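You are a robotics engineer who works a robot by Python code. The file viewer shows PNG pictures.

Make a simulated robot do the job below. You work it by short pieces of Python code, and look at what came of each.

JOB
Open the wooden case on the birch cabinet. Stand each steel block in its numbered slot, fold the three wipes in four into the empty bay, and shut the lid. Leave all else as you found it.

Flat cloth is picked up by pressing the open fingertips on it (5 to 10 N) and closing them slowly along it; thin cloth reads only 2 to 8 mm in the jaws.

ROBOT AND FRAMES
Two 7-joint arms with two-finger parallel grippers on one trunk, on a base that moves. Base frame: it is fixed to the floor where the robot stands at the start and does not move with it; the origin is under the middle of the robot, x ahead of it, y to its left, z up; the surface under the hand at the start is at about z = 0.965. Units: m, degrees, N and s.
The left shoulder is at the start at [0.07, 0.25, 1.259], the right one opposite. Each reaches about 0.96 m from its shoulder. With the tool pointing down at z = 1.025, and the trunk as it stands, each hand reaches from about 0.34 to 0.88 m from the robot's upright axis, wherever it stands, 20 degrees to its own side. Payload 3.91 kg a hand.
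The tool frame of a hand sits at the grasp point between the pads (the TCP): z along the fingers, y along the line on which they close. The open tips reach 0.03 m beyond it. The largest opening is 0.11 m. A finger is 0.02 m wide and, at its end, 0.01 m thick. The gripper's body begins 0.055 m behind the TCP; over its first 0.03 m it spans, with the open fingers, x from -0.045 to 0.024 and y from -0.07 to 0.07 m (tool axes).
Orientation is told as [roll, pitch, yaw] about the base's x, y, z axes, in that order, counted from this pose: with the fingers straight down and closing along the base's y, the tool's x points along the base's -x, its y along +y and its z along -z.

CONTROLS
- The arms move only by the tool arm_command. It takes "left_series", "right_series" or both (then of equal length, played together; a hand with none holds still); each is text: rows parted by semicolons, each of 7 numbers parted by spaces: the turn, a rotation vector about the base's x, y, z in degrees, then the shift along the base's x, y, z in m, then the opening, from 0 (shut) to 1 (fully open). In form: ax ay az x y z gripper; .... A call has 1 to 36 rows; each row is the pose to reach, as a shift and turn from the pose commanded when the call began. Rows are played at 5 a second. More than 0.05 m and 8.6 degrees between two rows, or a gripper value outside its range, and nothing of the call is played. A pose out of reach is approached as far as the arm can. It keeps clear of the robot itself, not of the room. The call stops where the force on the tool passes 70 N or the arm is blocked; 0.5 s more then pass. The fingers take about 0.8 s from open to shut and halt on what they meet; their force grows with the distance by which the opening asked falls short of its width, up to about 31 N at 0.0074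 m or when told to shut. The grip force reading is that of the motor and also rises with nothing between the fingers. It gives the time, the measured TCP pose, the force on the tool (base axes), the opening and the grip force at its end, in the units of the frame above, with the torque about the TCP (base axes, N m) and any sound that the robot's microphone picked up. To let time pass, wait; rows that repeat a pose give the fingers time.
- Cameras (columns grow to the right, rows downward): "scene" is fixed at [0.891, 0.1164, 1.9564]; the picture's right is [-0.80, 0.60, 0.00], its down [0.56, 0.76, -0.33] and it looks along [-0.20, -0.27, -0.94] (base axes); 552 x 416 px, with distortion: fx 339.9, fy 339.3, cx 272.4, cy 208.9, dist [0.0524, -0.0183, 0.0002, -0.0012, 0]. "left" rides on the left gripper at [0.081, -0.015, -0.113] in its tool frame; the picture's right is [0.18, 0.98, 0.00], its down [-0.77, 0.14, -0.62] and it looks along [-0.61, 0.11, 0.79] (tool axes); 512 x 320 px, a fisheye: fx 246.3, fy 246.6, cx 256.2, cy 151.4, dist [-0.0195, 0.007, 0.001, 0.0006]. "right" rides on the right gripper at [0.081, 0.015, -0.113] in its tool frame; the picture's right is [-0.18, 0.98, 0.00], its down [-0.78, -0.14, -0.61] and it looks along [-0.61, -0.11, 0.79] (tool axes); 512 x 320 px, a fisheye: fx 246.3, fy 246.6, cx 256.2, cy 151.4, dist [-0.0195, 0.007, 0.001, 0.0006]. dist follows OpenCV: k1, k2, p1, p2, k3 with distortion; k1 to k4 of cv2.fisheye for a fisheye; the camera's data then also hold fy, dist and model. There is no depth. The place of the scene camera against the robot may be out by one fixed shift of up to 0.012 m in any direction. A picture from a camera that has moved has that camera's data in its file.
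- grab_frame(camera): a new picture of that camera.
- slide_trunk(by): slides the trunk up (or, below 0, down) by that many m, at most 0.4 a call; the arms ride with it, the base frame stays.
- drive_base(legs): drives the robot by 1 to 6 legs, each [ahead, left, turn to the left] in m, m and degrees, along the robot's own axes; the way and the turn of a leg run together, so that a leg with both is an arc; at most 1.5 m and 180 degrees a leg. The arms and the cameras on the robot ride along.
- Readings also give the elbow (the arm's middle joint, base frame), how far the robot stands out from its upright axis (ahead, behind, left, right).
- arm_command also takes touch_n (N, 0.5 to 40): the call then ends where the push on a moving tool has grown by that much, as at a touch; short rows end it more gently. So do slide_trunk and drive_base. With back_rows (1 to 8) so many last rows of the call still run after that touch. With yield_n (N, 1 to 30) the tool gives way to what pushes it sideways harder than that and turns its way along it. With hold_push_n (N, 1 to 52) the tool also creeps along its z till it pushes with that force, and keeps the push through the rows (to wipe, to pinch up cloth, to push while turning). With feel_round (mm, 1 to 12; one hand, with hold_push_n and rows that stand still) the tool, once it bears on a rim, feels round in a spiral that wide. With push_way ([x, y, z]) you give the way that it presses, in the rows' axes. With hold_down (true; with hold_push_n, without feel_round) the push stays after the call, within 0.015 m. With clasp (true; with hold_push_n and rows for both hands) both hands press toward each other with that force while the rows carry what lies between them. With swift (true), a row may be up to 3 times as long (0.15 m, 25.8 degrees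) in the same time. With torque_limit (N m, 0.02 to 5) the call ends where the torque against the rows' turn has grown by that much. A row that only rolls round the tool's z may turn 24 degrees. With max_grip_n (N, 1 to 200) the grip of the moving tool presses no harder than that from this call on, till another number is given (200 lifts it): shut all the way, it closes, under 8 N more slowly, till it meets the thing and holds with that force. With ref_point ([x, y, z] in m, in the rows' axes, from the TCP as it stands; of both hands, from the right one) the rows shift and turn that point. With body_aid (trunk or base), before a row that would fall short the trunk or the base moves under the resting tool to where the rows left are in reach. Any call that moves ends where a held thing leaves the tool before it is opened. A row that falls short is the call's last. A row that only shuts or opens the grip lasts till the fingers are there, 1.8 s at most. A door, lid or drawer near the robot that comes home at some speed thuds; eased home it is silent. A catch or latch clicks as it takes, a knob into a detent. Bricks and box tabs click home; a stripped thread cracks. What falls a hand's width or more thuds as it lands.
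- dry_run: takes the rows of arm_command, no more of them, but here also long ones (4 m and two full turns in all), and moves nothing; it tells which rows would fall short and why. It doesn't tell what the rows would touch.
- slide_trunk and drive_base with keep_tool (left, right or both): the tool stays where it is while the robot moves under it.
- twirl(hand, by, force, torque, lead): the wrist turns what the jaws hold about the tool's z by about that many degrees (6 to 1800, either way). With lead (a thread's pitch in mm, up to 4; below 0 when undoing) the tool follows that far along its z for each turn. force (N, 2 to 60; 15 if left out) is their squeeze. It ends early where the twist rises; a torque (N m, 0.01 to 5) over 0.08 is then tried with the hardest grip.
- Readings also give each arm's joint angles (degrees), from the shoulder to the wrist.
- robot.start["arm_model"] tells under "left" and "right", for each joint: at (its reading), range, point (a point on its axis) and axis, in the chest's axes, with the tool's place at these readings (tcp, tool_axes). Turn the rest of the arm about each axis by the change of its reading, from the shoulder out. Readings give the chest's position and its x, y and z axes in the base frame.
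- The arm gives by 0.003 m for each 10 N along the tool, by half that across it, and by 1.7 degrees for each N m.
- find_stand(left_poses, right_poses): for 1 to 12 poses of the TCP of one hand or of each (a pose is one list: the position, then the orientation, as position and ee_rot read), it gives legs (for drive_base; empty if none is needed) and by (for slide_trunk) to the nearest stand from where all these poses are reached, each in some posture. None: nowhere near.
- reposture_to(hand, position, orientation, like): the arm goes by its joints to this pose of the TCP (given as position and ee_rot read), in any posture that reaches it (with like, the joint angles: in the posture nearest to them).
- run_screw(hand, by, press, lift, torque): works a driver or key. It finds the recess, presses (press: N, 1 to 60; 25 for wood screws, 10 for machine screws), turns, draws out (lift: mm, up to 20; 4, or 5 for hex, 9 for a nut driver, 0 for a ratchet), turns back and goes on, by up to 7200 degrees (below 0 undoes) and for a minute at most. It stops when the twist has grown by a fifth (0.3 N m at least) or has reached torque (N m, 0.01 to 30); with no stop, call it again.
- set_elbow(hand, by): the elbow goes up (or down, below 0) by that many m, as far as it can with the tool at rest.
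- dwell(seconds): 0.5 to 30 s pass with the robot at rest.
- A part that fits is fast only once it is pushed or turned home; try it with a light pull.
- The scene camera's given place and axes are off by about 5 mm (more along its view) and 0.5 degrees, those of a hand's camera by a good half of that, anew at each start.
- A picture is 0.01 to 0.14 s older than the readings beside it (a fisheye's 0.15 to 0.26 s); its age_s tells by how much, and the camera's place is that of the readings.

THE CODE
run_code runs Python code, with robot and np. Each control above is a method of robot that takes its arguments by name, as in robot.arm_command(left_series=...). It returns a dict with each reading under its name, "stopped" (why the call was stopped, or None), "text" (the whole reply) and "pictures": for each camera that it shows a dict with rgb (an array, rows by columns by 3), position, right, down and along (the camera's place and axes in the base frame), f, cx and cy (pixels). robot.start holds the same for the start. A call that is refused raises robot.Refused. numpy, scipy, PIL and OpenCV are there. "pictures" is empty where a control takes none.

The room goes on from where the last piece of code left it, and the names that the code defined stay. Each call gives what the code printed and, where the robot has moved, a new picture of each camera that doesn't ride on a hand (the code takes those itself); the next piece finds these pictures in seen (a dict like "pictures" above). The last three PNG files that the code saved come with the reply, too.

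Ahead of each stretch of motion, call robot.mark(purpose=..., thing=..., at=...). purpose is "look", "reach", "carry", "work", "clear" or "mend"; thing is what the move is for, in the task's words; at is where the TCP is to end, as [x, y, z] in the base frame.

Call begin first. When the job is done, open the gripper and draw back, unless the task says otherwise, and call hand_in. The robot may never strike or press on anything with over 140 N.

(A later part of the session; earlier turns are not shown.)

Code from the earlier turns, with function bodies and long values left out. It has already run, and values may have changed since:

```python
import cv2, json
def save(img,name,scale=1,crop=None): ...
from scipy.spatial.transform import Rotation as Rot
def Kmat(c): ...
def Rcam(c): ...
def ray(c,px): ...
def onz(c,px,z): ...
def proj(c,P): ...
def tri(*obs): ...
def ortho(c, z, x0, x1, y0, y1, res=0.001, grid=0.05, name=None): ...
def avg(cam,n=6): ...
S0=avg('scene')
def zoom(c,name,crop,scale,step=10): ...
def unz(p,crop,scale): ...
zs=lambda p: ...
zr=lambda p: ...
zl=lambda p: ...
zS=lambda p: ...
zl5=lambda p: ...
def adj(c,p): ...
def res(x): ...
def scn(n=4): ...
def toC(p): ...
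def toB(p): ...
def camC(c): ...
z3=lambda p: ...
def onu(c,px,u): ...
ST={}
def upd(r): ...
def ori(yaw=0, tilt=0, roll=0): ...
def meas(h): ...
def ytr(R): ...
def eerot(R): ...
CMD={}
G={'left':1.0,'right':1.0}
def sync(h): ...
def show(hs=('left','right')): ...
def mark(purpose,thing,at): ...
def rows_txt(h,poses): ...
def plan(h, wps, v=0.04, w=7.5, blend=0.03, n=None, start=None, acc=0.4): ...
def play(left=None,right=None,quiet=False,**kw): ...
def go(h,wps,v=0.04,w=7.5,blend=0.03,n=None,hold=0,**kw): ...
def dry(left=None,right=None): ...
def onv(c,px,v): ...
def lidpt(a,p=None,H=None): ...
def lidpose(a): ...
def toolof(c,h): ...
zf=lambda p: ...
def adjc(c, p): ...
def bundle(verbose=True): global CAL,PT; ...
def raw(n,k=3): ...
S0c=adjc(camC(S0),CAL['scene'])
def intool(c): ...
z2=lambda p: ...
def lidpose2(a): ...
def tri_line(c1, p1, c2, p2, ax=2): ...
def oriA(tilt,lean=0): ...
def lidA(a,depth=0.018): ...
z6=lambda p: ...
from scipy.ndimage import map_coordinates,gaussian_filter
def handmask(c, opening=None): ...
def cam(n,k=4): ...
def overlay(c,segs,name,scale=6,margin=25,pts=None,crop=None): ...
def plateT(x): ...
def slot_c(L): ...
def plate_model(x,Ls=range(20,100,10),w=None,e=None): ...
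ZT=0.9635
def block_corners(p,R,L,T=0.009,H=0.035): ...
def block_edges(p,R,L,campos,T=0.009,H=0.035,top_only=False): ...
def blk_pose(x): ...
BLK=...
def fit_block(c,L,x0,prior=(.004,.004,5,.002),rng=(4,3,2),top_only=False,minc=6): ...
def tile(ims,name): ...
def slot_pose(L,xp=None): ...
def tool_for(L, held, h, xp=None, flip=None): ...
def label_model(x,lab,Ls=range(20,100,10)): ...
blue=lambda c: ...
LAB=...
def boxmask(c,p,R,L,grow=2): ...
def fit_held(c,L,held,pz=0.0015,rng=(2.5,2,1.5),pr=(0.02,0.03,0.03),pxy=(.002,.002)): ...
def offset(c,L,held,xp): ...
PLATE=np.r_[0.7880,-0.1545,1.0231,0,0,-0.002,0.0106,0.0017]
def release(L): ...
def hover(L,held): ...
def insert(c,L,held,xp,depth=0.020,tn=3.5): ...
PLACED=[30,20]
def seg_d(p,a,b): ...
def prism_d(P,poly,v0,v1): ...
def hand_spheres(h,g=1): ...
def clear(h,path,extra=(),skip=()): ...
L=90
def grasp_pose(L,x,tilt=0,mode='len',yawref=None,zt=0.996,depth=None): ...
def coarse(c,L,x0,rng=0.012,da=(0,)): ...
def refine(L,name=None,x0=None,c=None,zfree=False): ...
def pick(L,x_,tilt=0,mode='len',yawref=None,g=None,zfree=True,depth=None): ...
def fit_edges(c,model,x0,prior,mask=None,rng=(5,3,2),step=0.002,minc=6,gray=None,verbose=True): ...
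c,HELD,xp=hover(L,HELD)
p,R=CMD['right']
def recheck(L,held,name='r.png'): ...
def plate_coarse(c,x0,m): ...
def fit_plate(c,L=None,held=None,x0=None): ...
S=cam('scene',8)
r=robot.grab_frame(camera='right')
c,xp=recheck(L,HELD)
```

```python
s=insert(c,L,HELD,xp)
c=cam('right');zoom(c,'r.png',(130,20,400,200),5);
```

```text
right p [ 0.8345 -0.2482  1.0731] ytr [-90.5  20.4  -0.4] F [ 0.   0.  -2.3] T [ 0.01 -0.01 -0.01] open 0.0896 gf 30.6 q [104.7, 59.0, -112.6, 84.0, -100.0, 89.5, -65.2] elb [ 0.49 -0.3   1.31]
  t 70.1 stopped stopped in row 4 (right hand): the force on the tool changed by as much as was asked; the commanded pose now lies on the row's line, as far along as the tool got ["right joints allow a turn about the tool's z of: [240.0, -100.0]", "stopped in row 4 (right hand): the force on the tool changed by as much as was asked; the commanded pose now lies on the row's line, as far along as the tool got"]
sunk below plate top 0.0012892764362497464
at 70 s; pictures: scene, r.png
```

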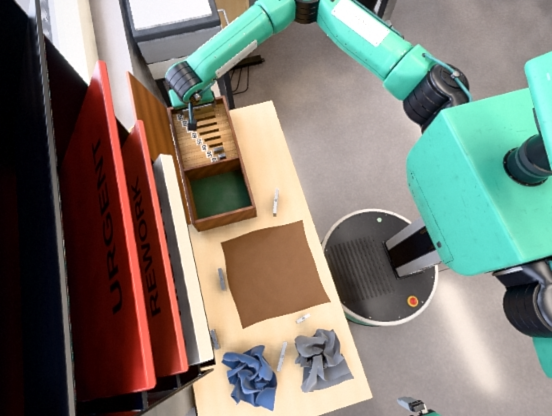

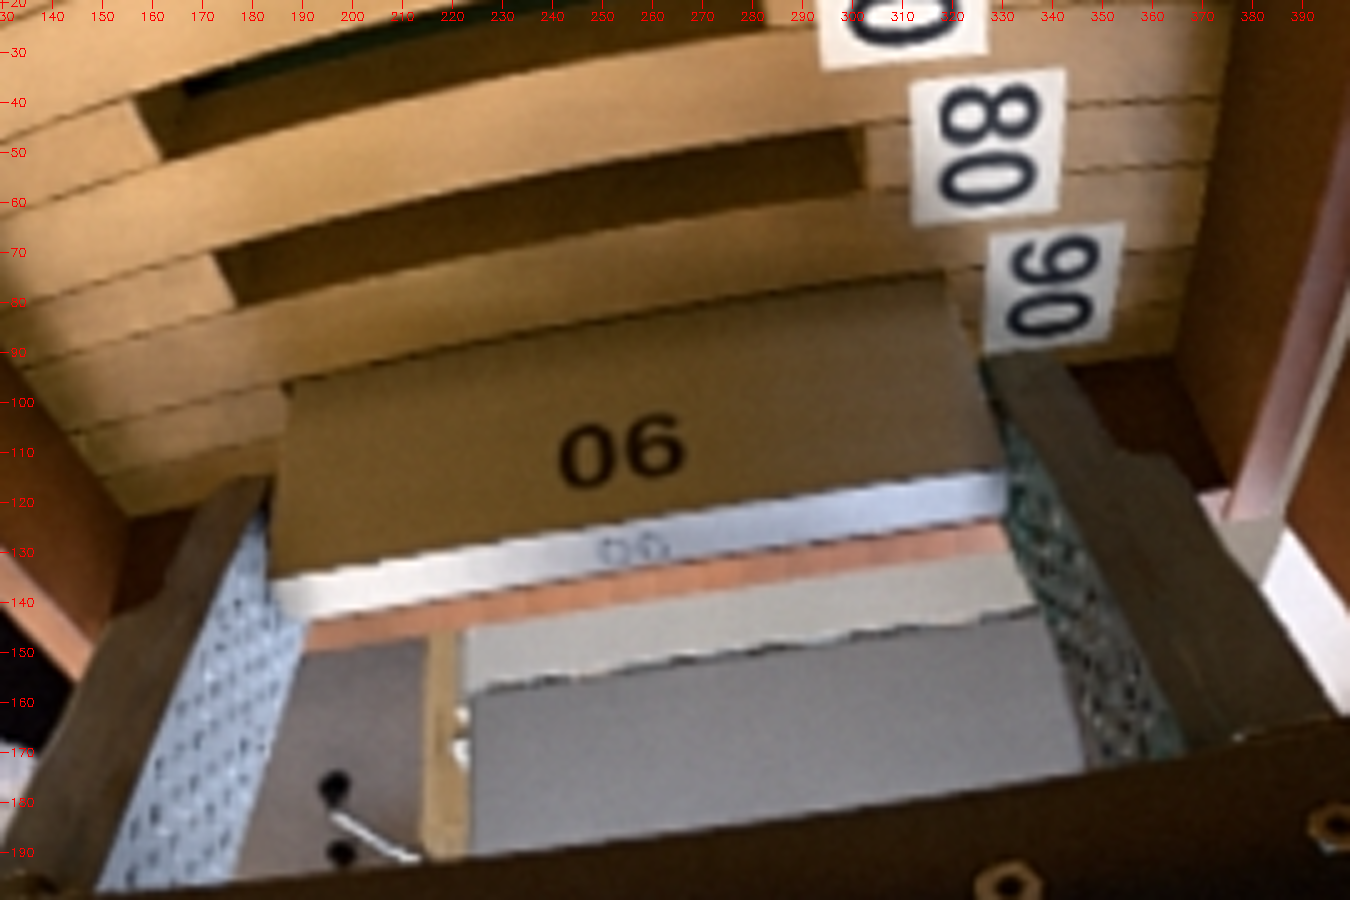

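```python
c,xp=recheck(L,HELD)
im=zoom(c,None,(175,80,225,125),14,5);im2=zoom(c,None,(290,55,340,100),14,5)
tile([np.clip(im*1.8,0,255).astype(np.uint8),np.clip(im2*1.8,0,255).astype(np.uint8)],'r2.png')
h2,sg2,tg2=fit_held(c,L,HELD,pz=0.0005,pr=(0.01,0.01,0.02),pxy=(.001,.0005));print(h2[0],offset(c,L,h2,xp))
```

```text
fit n 289 med px 0.13 x [ 0.7883 -0.1551  1.0243  0.0016 -0.0062 -0.0084  0.0107  0.0017 -0.0002]
offset (array([ 0.0004,  0.0001, -0.0007]), array([-0.4538,  0.5497, -0.0818]))
fit n 278 med px 0.19 x [ 0.0003  0.0002  0.0001  0.      0.0133 -0.0011]
[ 0.0047 -0.0006  0.0324] (array([ 0.0006,  0.0005, -0.0009]), array([ 0.3067,  0.5709, -0.0281]))
at 70 s; pictures: r.png, r2.png
```

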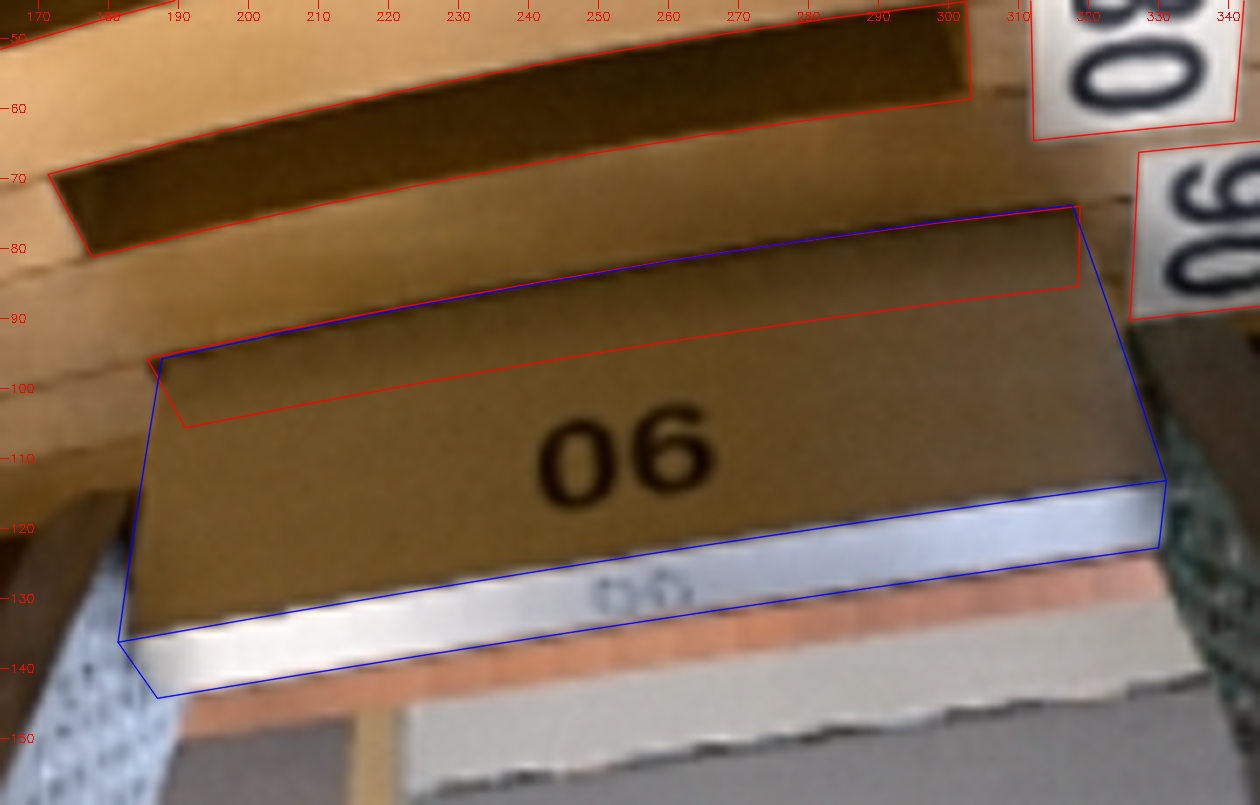

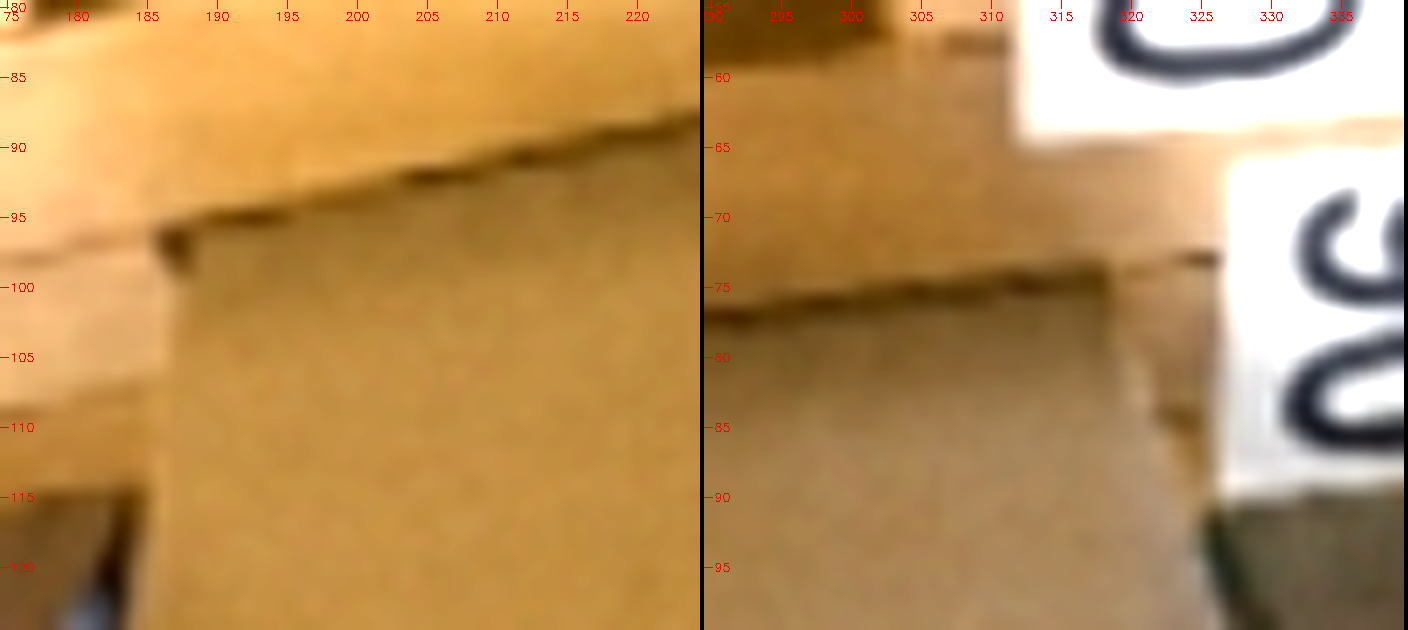

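```python
p,R=CMD['right'];z0=p[2];p1=p+[-0.0008,-0.0002,0]
r=play(right=[(p1-[0,0,d],R,0) for d in (-0.0003,0.001,0.004,0.009,0.014,0.017,0.0195)],touch_n=4)
print(z0-meas('right')[0][2])
c=cam('right');zoom(c,'r.png',(130,20,400,200),5);
```

```text
right p [ 0.8339 -0.2479  1.0599] ytr [-90.6  20.4  -0.2] F [ 0.4  0.1 -1. ] T [ 0.04 -0.07  0.01] open 0.0896 gf 31.2 q [103.4, 59.1, -112.6, 84.2, -100.7, 88.2, -64.6] elb [ 0.49 -0.3   1.3 ]
  t 72.2 stopped stopped in row 7 (right hand): the force on the tool changed by as much as was asked; the commanded pose now lies on the row's line, as far along as the tool got ["right joints allow a turn about the tool's z of: [240.0, -100.0]", "stopped in row 7 (right hand): the force on the tool changed by as much as was asked; the commanded pose now lies on the row's line, as far along as the tool got"]
0.013199999999999878
at 72 s; pictures: scene, r.png
```

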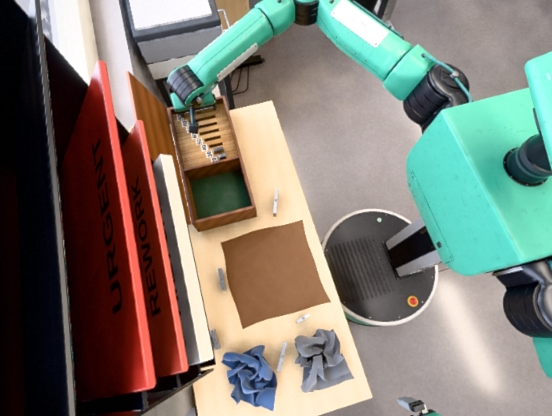

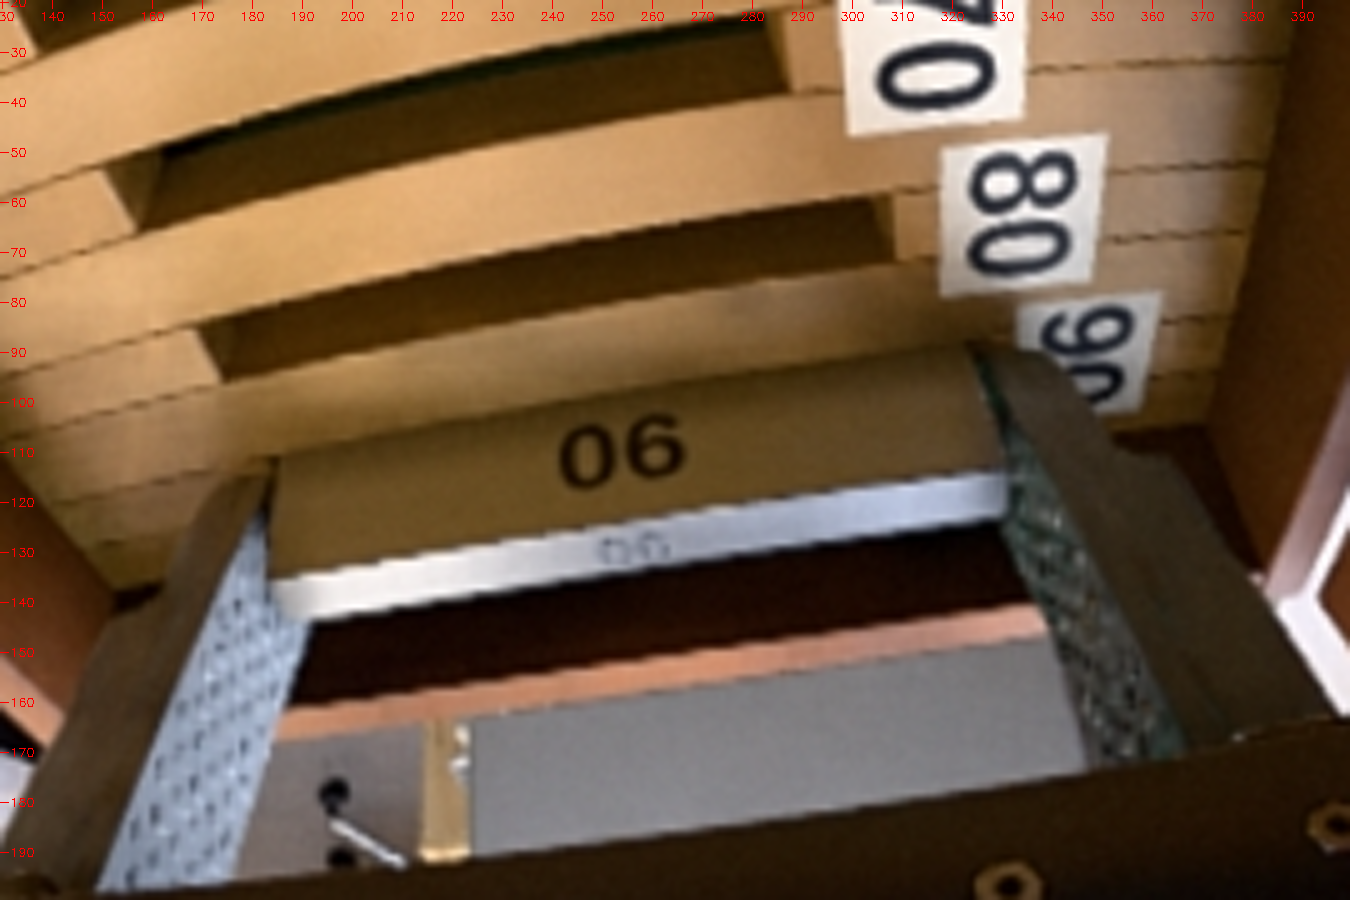

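```python
PLACED=[30,20,90]
PLATE=np.r_[0.7883,-0.1549,1.0235,0,-0.006,-0.007,0.0107,0.0017]
play(right=release(90),quiet=True)
L=80;ZB=0.980;pg,Rg=grasp_pose(L,BLK[L],0,yawref=-20,zt=ZB+0.0175);mark('reach','steel block 80',pg)
p0=CMD['right'][0]
pr=plan('right',[(p0+[0,0.008,0.055],None,None,0.03),((0.70,0.05,1.11),ori(-28,2),0.9),(pg+[0,0,0.04],Rg,0.9)],v=0.045,blend=0.03)
clear('right',pr);play(right=pr+[pr[-1]])
x_=refine(80,'r.png',zfree=True)
```

```text
right 14 rows; clearance {'lid': (0.022, 0, (0.018, 0.075, -0.09))}
right p [0.681  0.0869 1.0524] ytr [-21.7  -0.    0. ] F [ 0.2 -0.3  0.1] T [0.04 0.04 0.01] open 0.0995 gf 0.1 q [100.5, 48.1, -105.1, 121.9, -88.0, 80.1, -85.8] elb [ 0.55 -0.26  1.31]
  t 76.7 stopped None ["right joints allow a turn about the tool's z of: [260.0, -80.0]"]
fit n 161 med px 0.15 x [ 0.6823  0.0841 68.6897  0.9803]
at 77 s; pictures: scene, r.png
```

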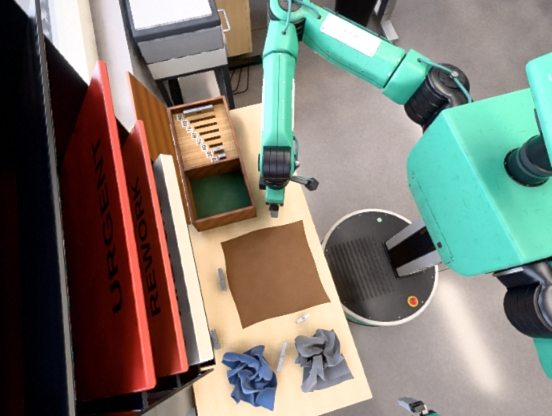

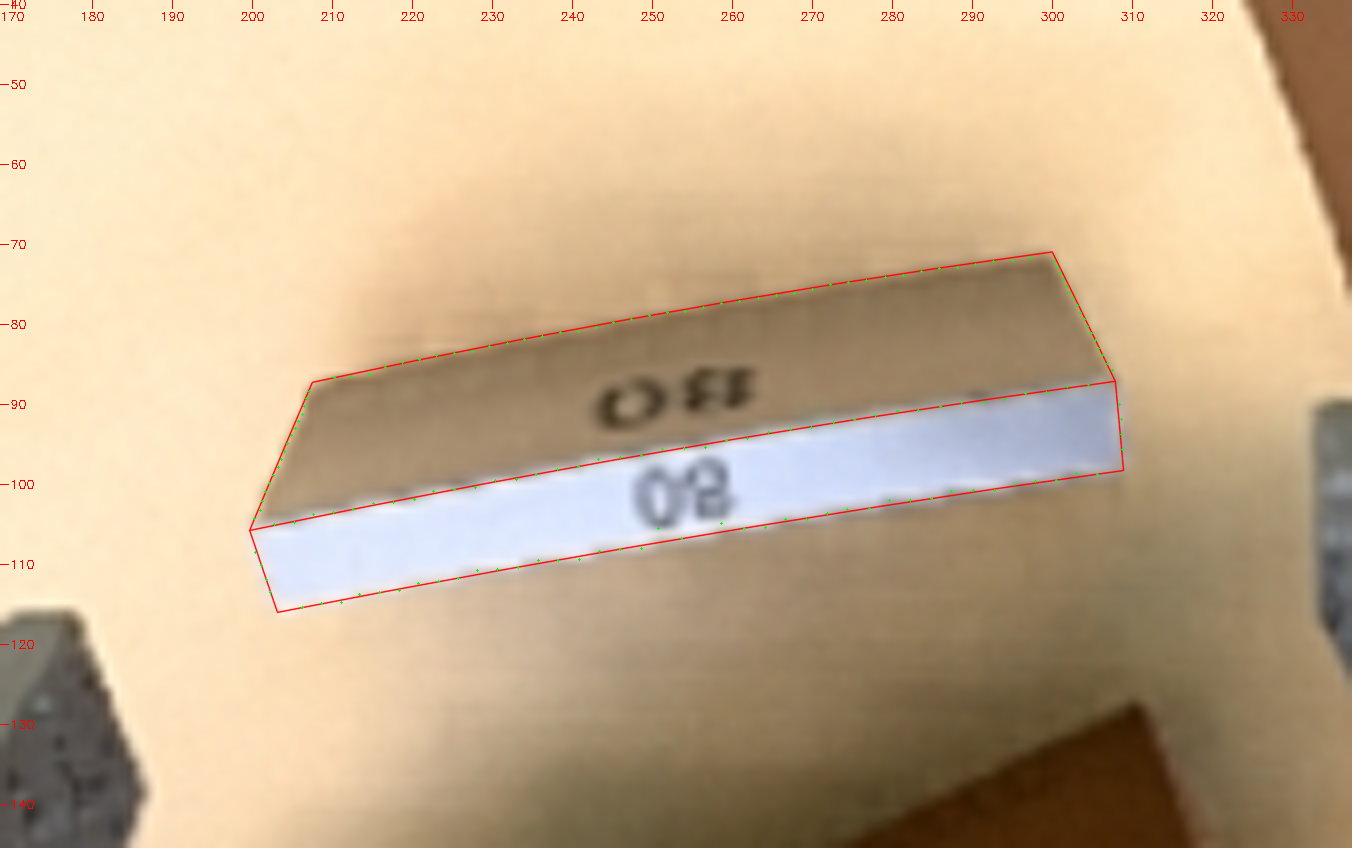

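```python
def pick(L,x_,tilt=0,mode='len',yawref=None,g=None,depth=None):
    pg,Rg=grasp_pose(L,x_,tilt,mode,yawref,zt=x_[3]+0.0175,depth=depth)
    e=meas('right')[0]-CMD['right'][0];pg=pg-np.r_[e[:2],0]
    go('right',[(pg-0.022*Rg[:,2],Rg,g),(pg,Rg,g)],v=0.025,blend=0.01,quiet=True)
    go('right',[(None,None,0.0)],n=1)
    c=cam('right');pT,RT=c['tool'];pb_,Rb_=blk_pose(x_);hp=RT.T@(pb_-pT);print('expected in tool',hp);hp[1]=-0.0004
    Rh=RT.T@Rb_
    if mode!='len':
        a=np.arctan2(Rh[1,0]*np.sign(Rh[0,0]),abs(Rh[0,0]));Rh=Rot.from_euler('z',-a).as_matrix()@Rh
    h,sg,tg=fit_held(c,L,(hp,Rh),pz=0.0007,pr=(0.004,0.005,0.02),pxy=(.001,.0005));overlay(c,sg,'g.png',6,15,tg)
    print('held',h[0],Rot.from_matrix(h[1]@Rh.T).as_rotvec(degrees=True))
    return h
def carry(L,held,via,h=0.0045):
    ph,Rh=tool_for(L,held,h);mark('carry','steel block %d'%L,ph-[0,0,0.02])
    pr=plan('right',via+[((ph[0],ph[1],ph[2]+0.045),Rh,None),(ph,Rh,None,0.022)],v=0.045,blend=0.025)
    clear('right',pr);play(right=pr+[pr[-1]]*2)
    return hover(L,held)
HELD=pick(80,x_,0,yawref=-20,g=0.86)
p0=CMD['right'][0]
c,HELD,xp=carry(80,HELD,[((p0[0],p0[1]-0.01,1.12),ori(-32),None)])
```

```text
right p [0.6821 0.0834 1.0129] ytr [-21.2   0.1  -0.1] F [0.7 0.3 0.3] T [ 0.06  0.03 -0.01] open 0.0794 gf 31.2 q [96.4, 48.0, -106.9, 121.2, -92.9, 77.4, -86.1] elb [ 0.55 -0.26  1.29]
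  t 79.1 stopped None ["right joints allow a turn about the tool's z of: [260.0, -80.0]"]
expected in tool [0.0001 0.0007 0.0326]
fit n 246 med px 0.15 x [-0.0004 -0.     -0.0005  0.0006 -0.0029 -0.0016]
held [-0.0003 -0.0004  0.0321] [ 0.0314 -0.1657 -0.0924]
right 14 rows; clearance {'lid': (0.032, 13, (0.018, 0.075, -0.09)), 'case': (0.04, 0, (-0.043, 0.07, -0.057))}
right p [ 0.8279 -0.2306  1.0772] ytr [-90.   -0.   -0.4] F [ 0.4 -0.5 -2. ] T [0.09 0.05 0.01] open 0.0794 gf 30.9 q [102.4, 62.9, -106.8, 81.0, -83.4, 85.4, -73.2] elb [ 0.47 -0.32  1.3 ]
  t 83.2 stopped None ["right joints allow a turn about the tool's z of: [240.0, -100.0]"]
fit n 320 med px 0.13 x [ 0.788  -0.1538  1.0239  0.0015 -0.0102 -0.0067  0.0106  0.0017 -0.0003]
fit n 245 med px 0.14 x [ 0.0003  0.0001 -0.0001 -0.0003  0.0035  0.0035]
held [ 0.     -0.0003  0.032 ] offset (array([-0.0006, -0.0015,  0.0034]), array([0.0459, 0.8975, 0.1671])) | former (array([-0.0007, -0.0019,  0.0034]), array([-0.1521,  0.9153,  0.369 ]))
at 83 s; pictures: scene, g.png, r.png
```

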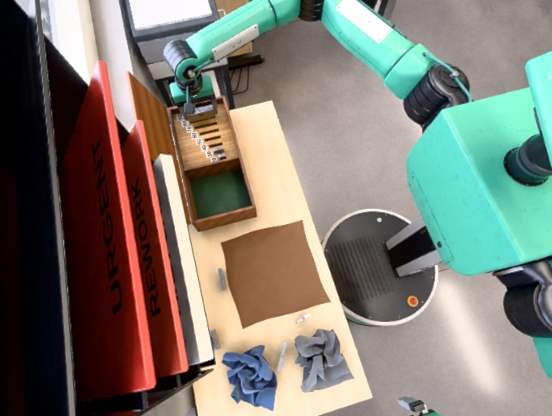

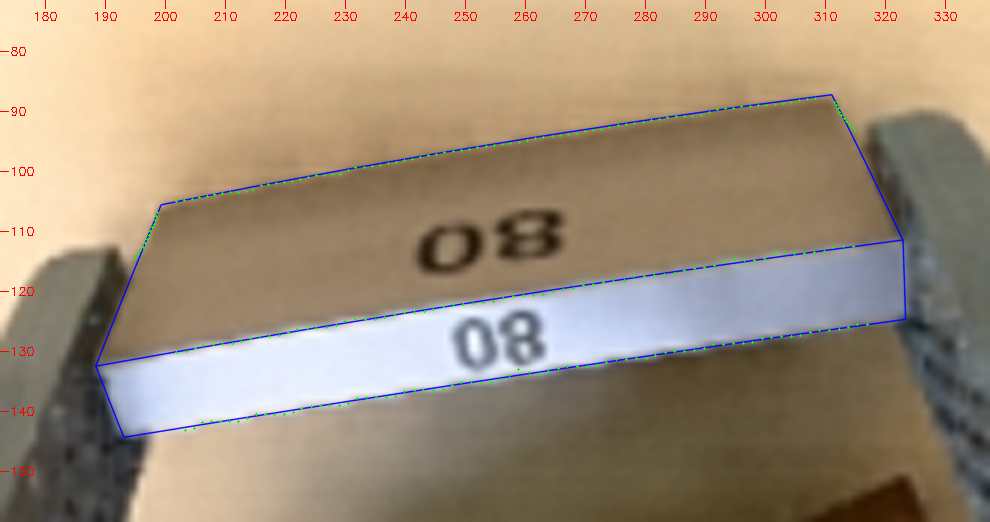

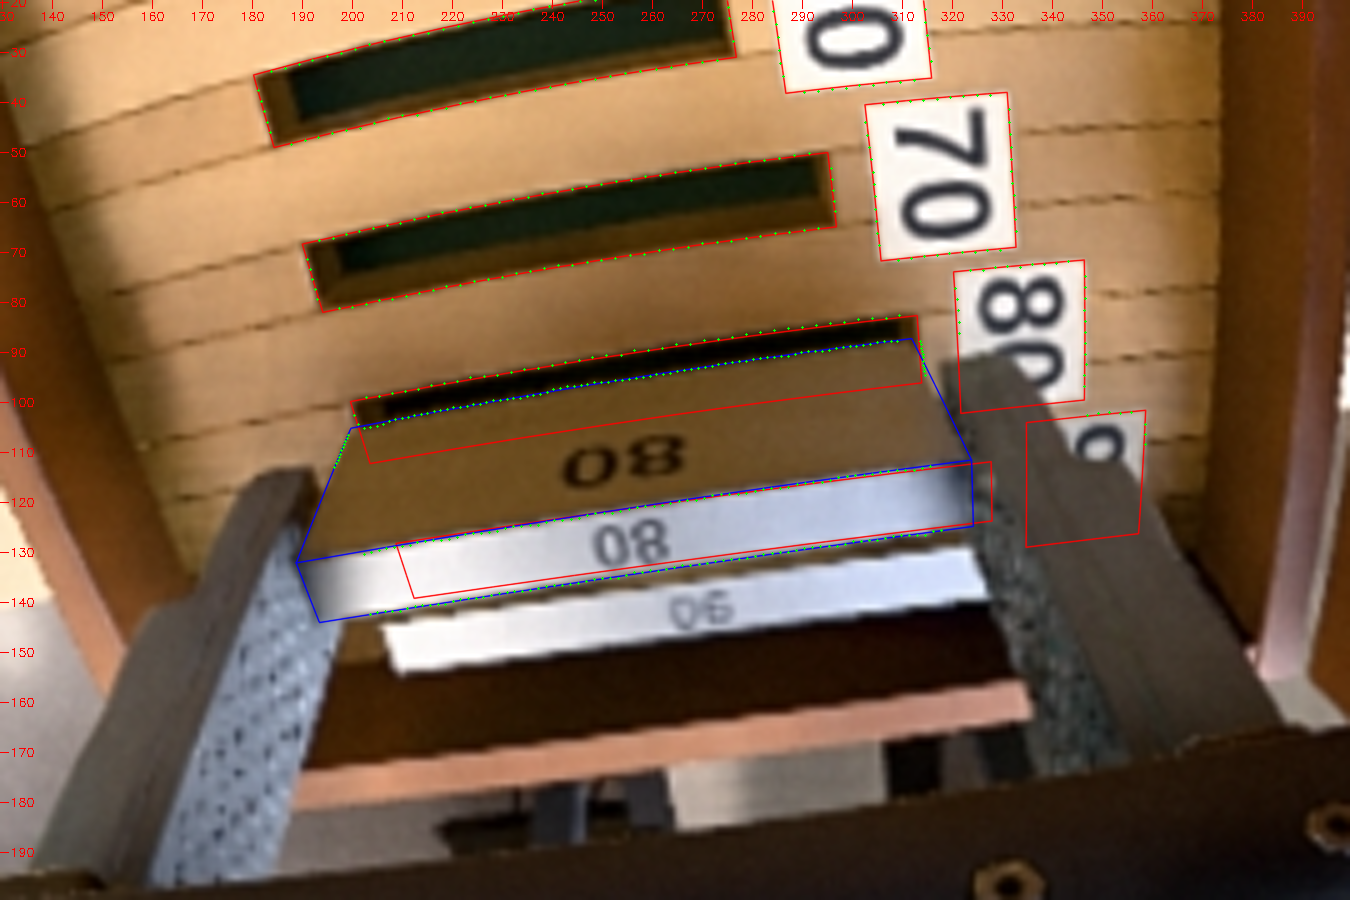

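```python
def insert(c,L,held,xp,depth=0.020,tn=4,bias=(0.0003,0.0)):
    d,a=offset(c,L,held,xp);p,R=CMD['right']
    Rz=Rot.from_euler('z',-a[2] if abs(a[2])>0.25 else 0,degrees=True).as_matrix()
    pb=R@held[0];p1=p+pb-Rz@pb-np.array([d[0]+bias[0],d[1]+bias[1],0]);R1=Rz@R
    hs=[min(d[2],max(0.0028,d[2]-0.002)),0.001,-0.003,-0.008,-0.013,-0.016,-0.018,-depth]
    z0=meas('right')[0][2]
    r=play(right=[(p1-[0,0,d[2]-h_],R1,G['right']) for h_ in hs],touch_n=tn)
    s=z0-meas('right')[0][2]-d[2];print('sunk below plate top',s)
    return s
s=insert(c,L,HELD,xp)
c=cam('right');zoom(c,'r.png',(130,20,400,200),5);
```

```text
right p [ 0.8284 -0.2287  1.058 ] ytr [-90.1  -0.    0. ] F [ 0.7 -0.6 -0.3] T [-0.   -0.08 -0.02] open 0.0794 gf 30.7 q [100.5, 62.9, -106.8, 81.3, -84.2, 83.1, -72.8] elb [ 0.47 -0.32  1.29]
  t 85.3 stopped stopped in row 8 (right hand): the force on the tool changed by as much as was asked; the commanded pose now lies on the row's line, as far along as the tool got ["right joints allow a turn about the tool's z of: [240.0, -100.0]", "stopped in row 8 (right hand): the force on the tool changed by as much as was asked; the commanded pose now lies on the row's line, as far along as the tool got"]
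sunk below plate top 0.015760284339107093
at 85 s; pictures: scene, r.png
```

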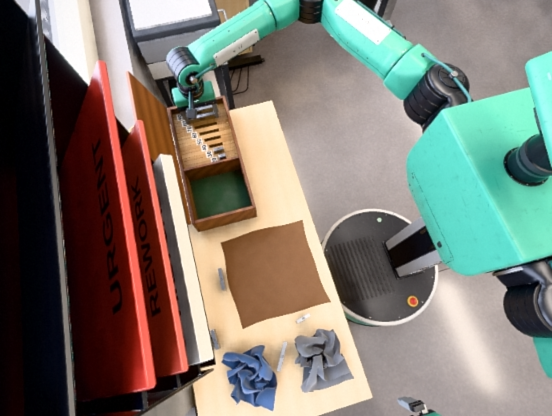

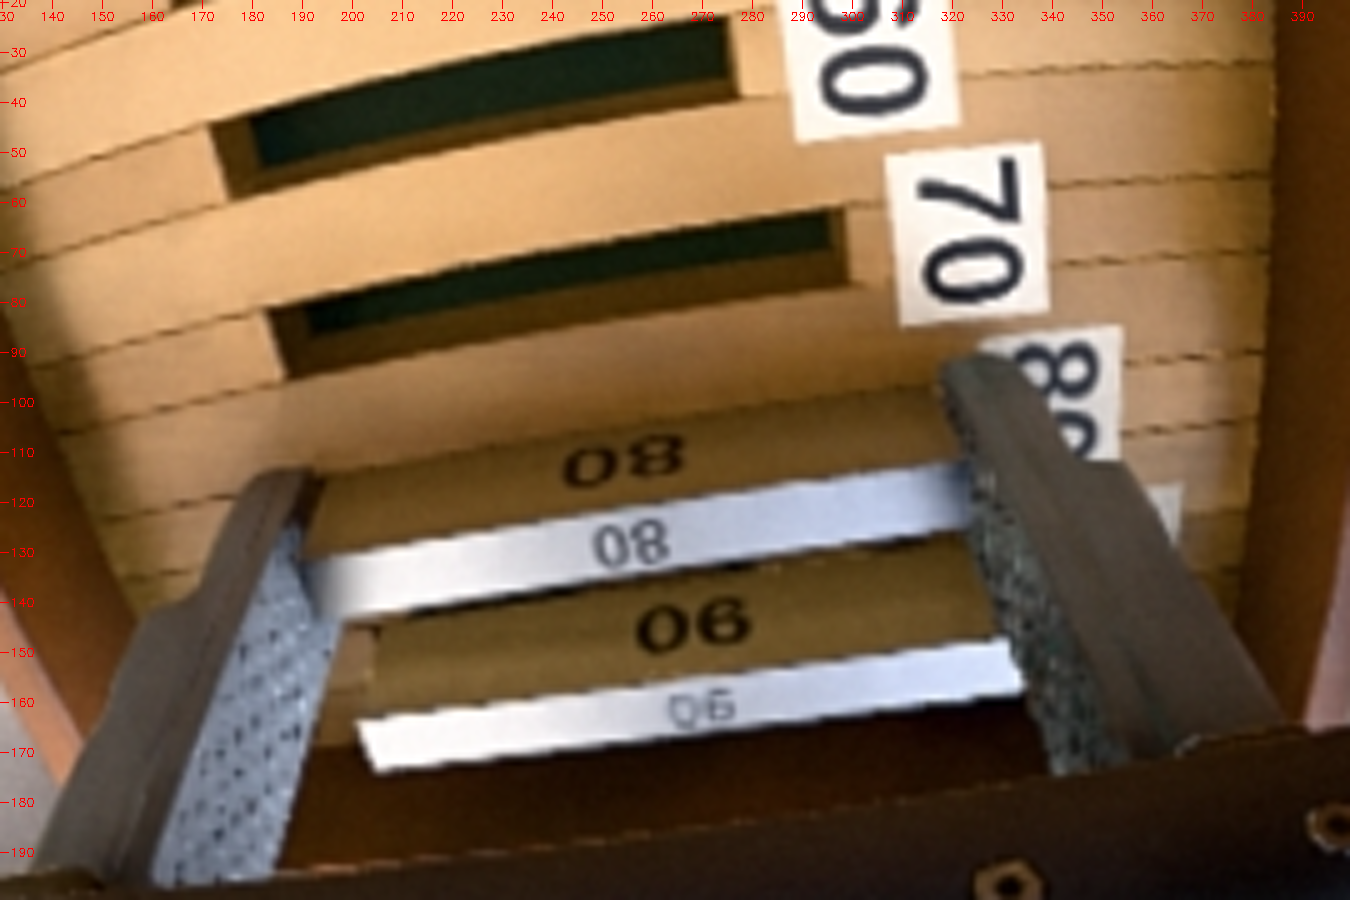

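```python
PLACED=[30,20,90,80]
play(right=release(80),quiet=True)
L=70;ZB=0.9825;BLK[70]=[0.787,0.493,58];pg,Rg=grasp_pose(L,BLK[L],0,yawref=-30,zt=ZB+0.0175);mark('reach','steel block 70',pg)
p0=CMD['right'][0]
pr=plan('right',[(p0+[0,0,0.055],None,None,0.03),((0.77,0.15,1.115),ori(-55),0.76),((0.78,0.47,1.11),Rg,0.76),(pg+[0,0,0.055],Rg,0.76)],v=0.045,blend=0.03)
clear('right',pr);dry(right=pr)
```

```text
right 20 rows; clearance {'rack': (0.042, 17, (0, 0, -0.19)), 'lid': (0.03, 0, (0.018, 0.075, -0.09))}
every row is in reach
at 86 s; pictures: scene
```

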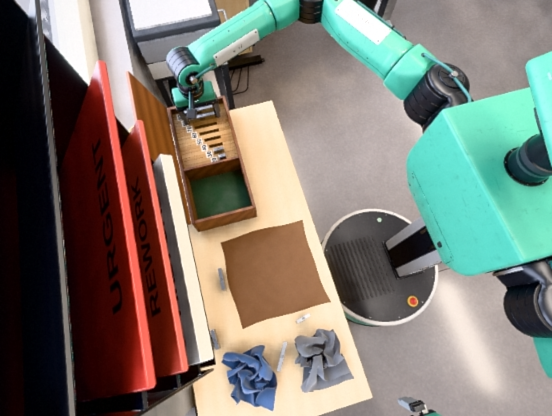

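```python
play(right=pr+[pr[-1]])
c=cam('right');x_=refine(70,'r.png',c=c,zfree=True);zoom(c,'r2.png',(0,0,512,220),3,20);V70=c
```

```text
right p [0.7874 0.4927 1.0704] ytr [-32.3  -0.   -0.3] F [0. 0. 0.] T [-0.    0.01 -0.01] open 0.0834 gf 0.0 q [95.7, -14.0, -98.4, 59.6, -80.3, 84.5, -75.2] elb [0.65 0.14 1.3 ]
  t 91.2 stopped None ["right joints allow a turn about the tool's z of: [250.0, -90.0]"]
fit n 143 med px 0.2 x [ 0.7863  0.4929 59.2758  0.9825]
at 91 s; pictures: scene, r.png, r2.png
```

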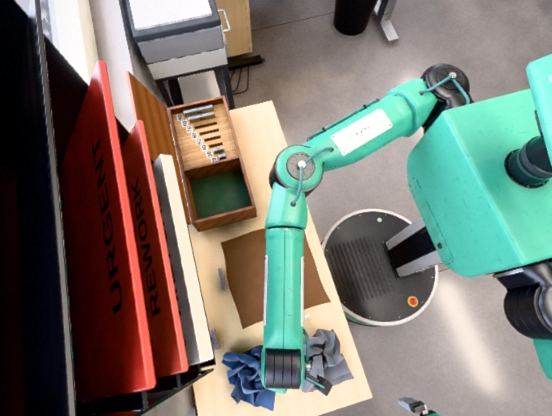

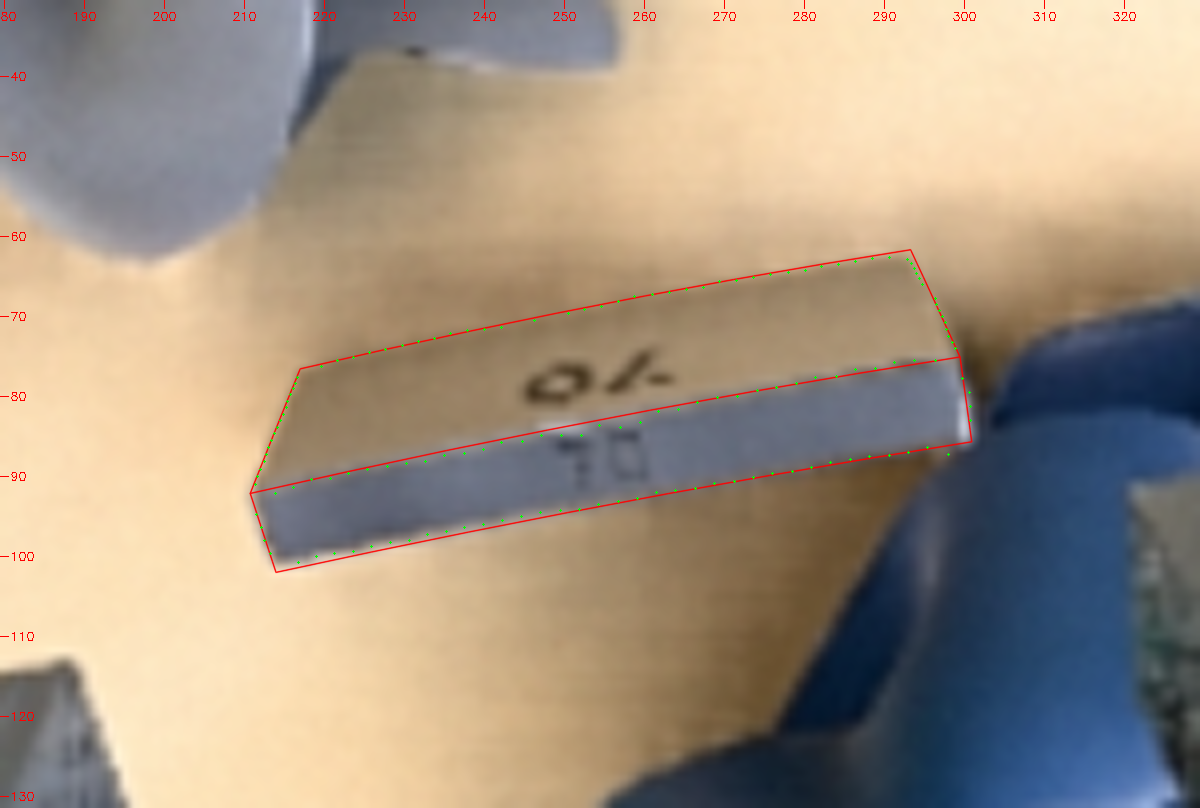

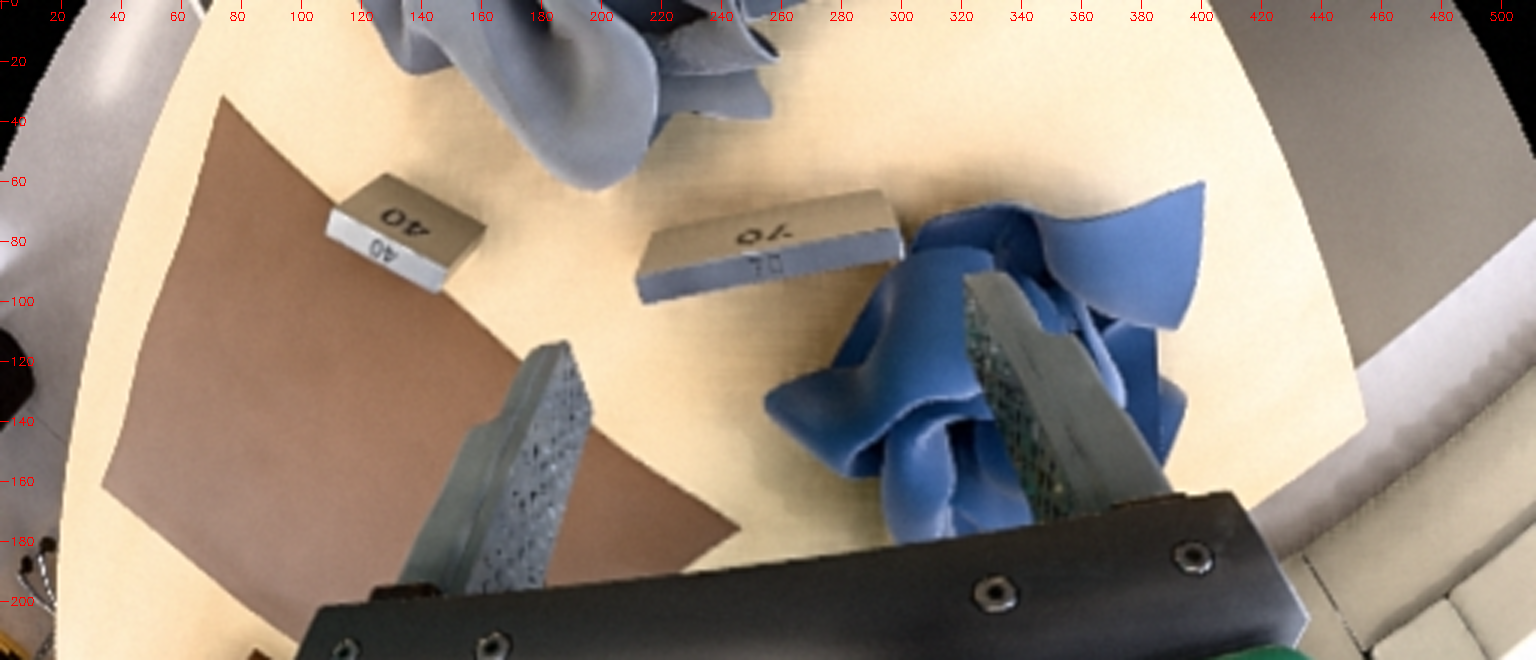

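```python
x40=refine(40,None,x0=[0.707,0.421,14],c=c,zfree=True);BLK[40]=list(x40[:3])
HELD=pick(70,x_,0,yawref=-30,g=0.72)
if 0.067<ST['right_opening']<0.071:
    p0=CMD['right'][0]
    c,HELD,xp=carry(70,HELD,[((p0[0]-0.005,p0[1]-0.01,1.095),None,None,0.03),((0.775,0.16,1.12),ori(-62),None)])
```

```text
fit n 110 med px 0.17 x [ 0.7066  0.4199 12.9524  0.9807]
right p [0.7855 0.4927 1.0153] ytr [-31.   -0.1  -0.1] F [ 0.1 -1.   0.3] T [ 0.06 -0.01 -0.01] open 0.0694 gf 31.4 q [91.3, -14.3, -101.2, 59.3, -83.0, 80.7, -76.2] elb [0.65 0.15 1.26]
  t 93.4 stopped None ["right joints allow a turn about the tool's z of: [250.0, -90.0]"]
expected in tool [-0.0006  0.0006  0.0328]
fit n 208 med px 0.23 x [ 0.0012 -0.0001  0.0009 -0.0003 -0.0003  0.0023]
held [ 0.0006 -0.0005  0.0337] [-0.0168 -0.0173  0.1323]
right 22 rows; clearance {'rack': (0.038, 11, (0, 0, -0.19)), 'lid': (0.036, 21, (0.018, 0.075, -0.09))}
right p [ 0.8243 -0.2061  1.0798] ytr [-90.6   0.1  -0.3] F [ 0.  -0.1 -1.7] T [ 0.01  0.   -0.01] open 0.0694 gf 30.9 q [101.9, 62.6, -105.3, 84.3, -84.1, 86.0, -68.8] elb [ 0.47 -0.32  1.3 ]
  t 99.1 stopped None ["right joints allow a turn about the tool's z of: [240.0, -100.0]"]
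fit n 294 med px 0.12 x [ 0.7882 -0.1536  1.0238  0.0022 -0.0108 -0.0077  0.0106  0.0016 -0.0001]
fit n 213 med px 0.21 x [-0.0001  0.      0.0002 -0.0004  0.0009  0.0011]
held [ 0.0004 -0.0004  0.0339] offset (array([ 0.0004, -0.0018,  0.0043]), array([-0.2939,  0.7791, -0.0737])) | former (array([ 0.0004, -0.0017,  0.0045]), array([-0.3442,  0.8023, -0.0124]))
at 99 s; pictures: scene, g.png, r.png
```

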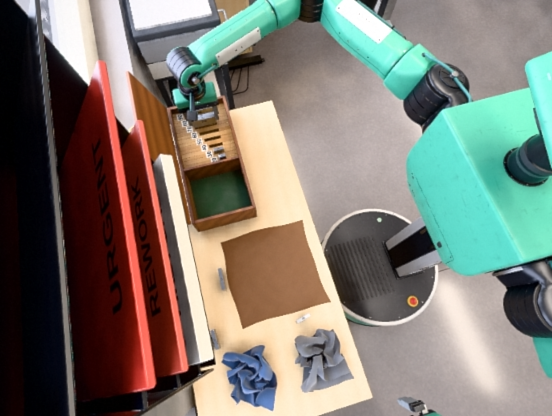

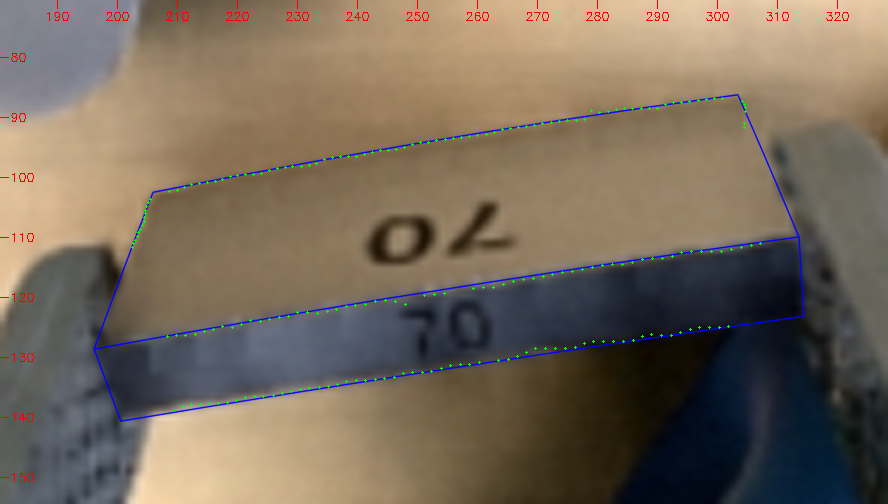

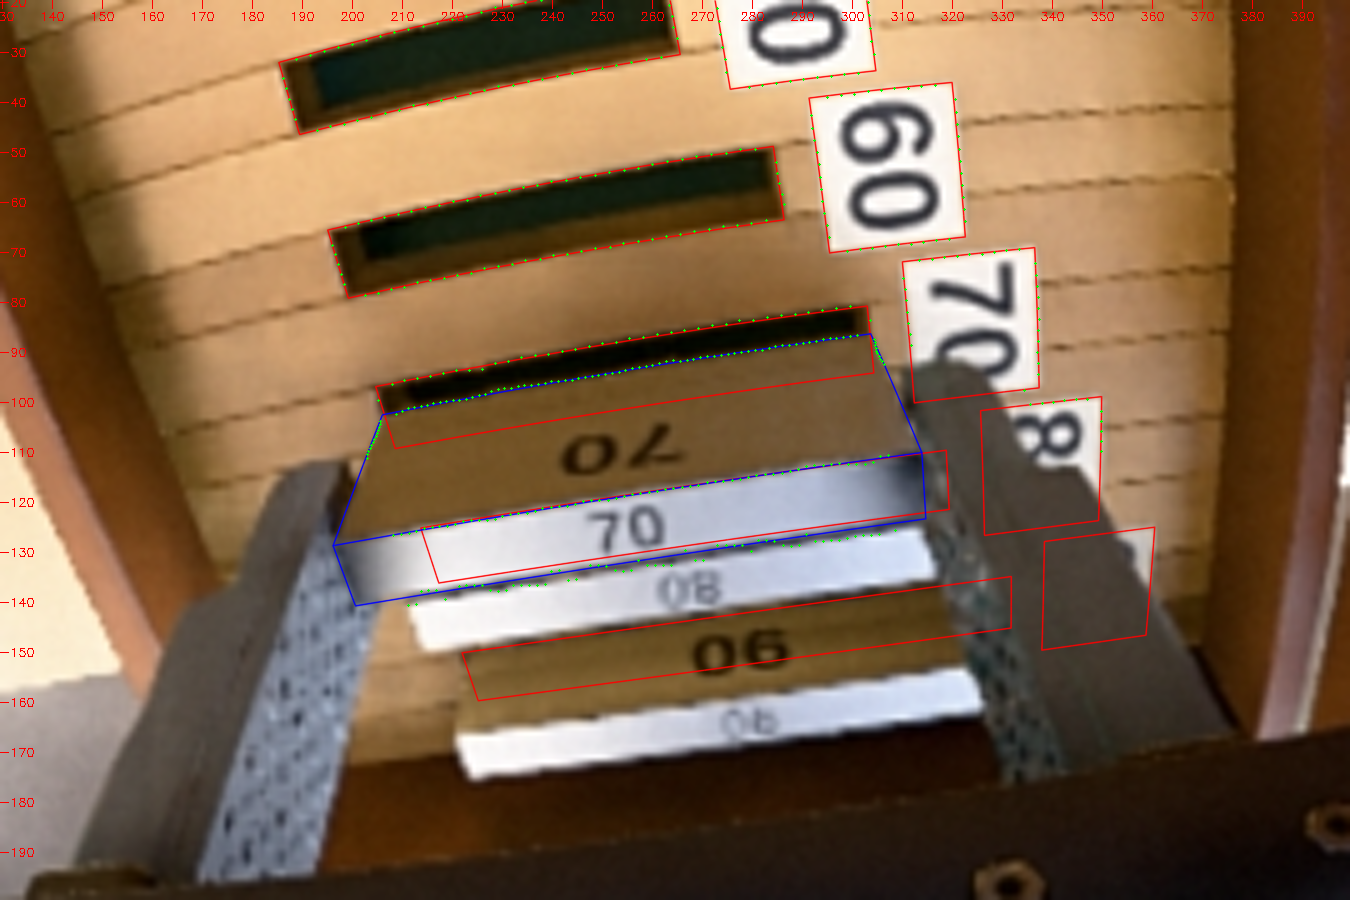

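```python
s=insert(c,L,HELD,xp,bias=(0.0001,0))
c=cam('right');zoom(c,'r0.png',(130,20,400,200),4)
if s>0.014:
    PLACED=[30,20,90,80,70];PLATE=np.r_[0.7882,-0.1537,1.0236,0.001,-0.008,-0.007,0.0107,0.0017]
    play(right=release(70),quiet=True)
    L=60;ZB=0.982;BLK[60]=[0.891,0.2625,88];pg,Rg=grasp_pose(L,BLK[L],17,yawref=0,zt=ZB+0.0175);mark('reach','steel block 60',pg)
    p0=CMD['right'][0]
    pr=plan('right',[(p0+[0,0,0.055],None,None,0.03),((0.785,0.10,1.11),ori(-35,12),0.72),((0.835,0.245,1.085),Rg,0.72),(pg-0.04*Rg[:,2],Rg,0.72)],v=0.045,blend=0.03)
    if clear('right',pr)>0.015:
        play(right=pr+[pr[-1]])
        x_=refine(60,'r.png',zfree=True)
```

```text
right p [ 0.8238 -0.2044  1.0598] ytr [-90.6   0.1  -0.3] F [ 0.8 -0.9 -1.7] T [-0.    0.06  0.02] open 0.0694 gf 31.3 q [101.2, 62.4, -107.3, 84.6, -84.2, 83.3, -68.6] elb [ 0.47 -0.32  1.29]
  t 101.2 stopped stopped in row 8 (right hand): the force on the tool changed by as much as was asked; the commanded pose now lies on the row's line, as far along as the tool got ["right joints allow a turn about the tool's z of: [240.0, -100.0]", "stopped in row 8 (right hand): the force on the tool changed by as much as was asked; the commanded pose now lies on the row's line, as far along as the tool got"]
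sunk below plate top 0.015690419655269516
right 17 rows; clearance {'rack': (0.028, 16, (0, 0, -0.19)), 'lid': (0.035, 0, (0.018, 0.075, -0.09))}
right p [0.8723 0.2635 1.0548] ytr [-2.  16.9  0.1] F [ 0.4 -0.1  0.1] T [0.   0.04 0.  ] open 0.0803 gf 0.1 q [97.2, 16.6, -103.3, 86.3, -98.8, 73.8, -106.1] elb [ 0.66 -0.07  1.31]
  t 106.5 stopped None ["right joints allow a turn about the tool's z of: [280.0, -60.0]"]
fit n 130 med px 0.26 x [ 0.8919  0.2631 88.0833  0.982 ]
at 107 s; pictures: scene, r0.png, r.png
```

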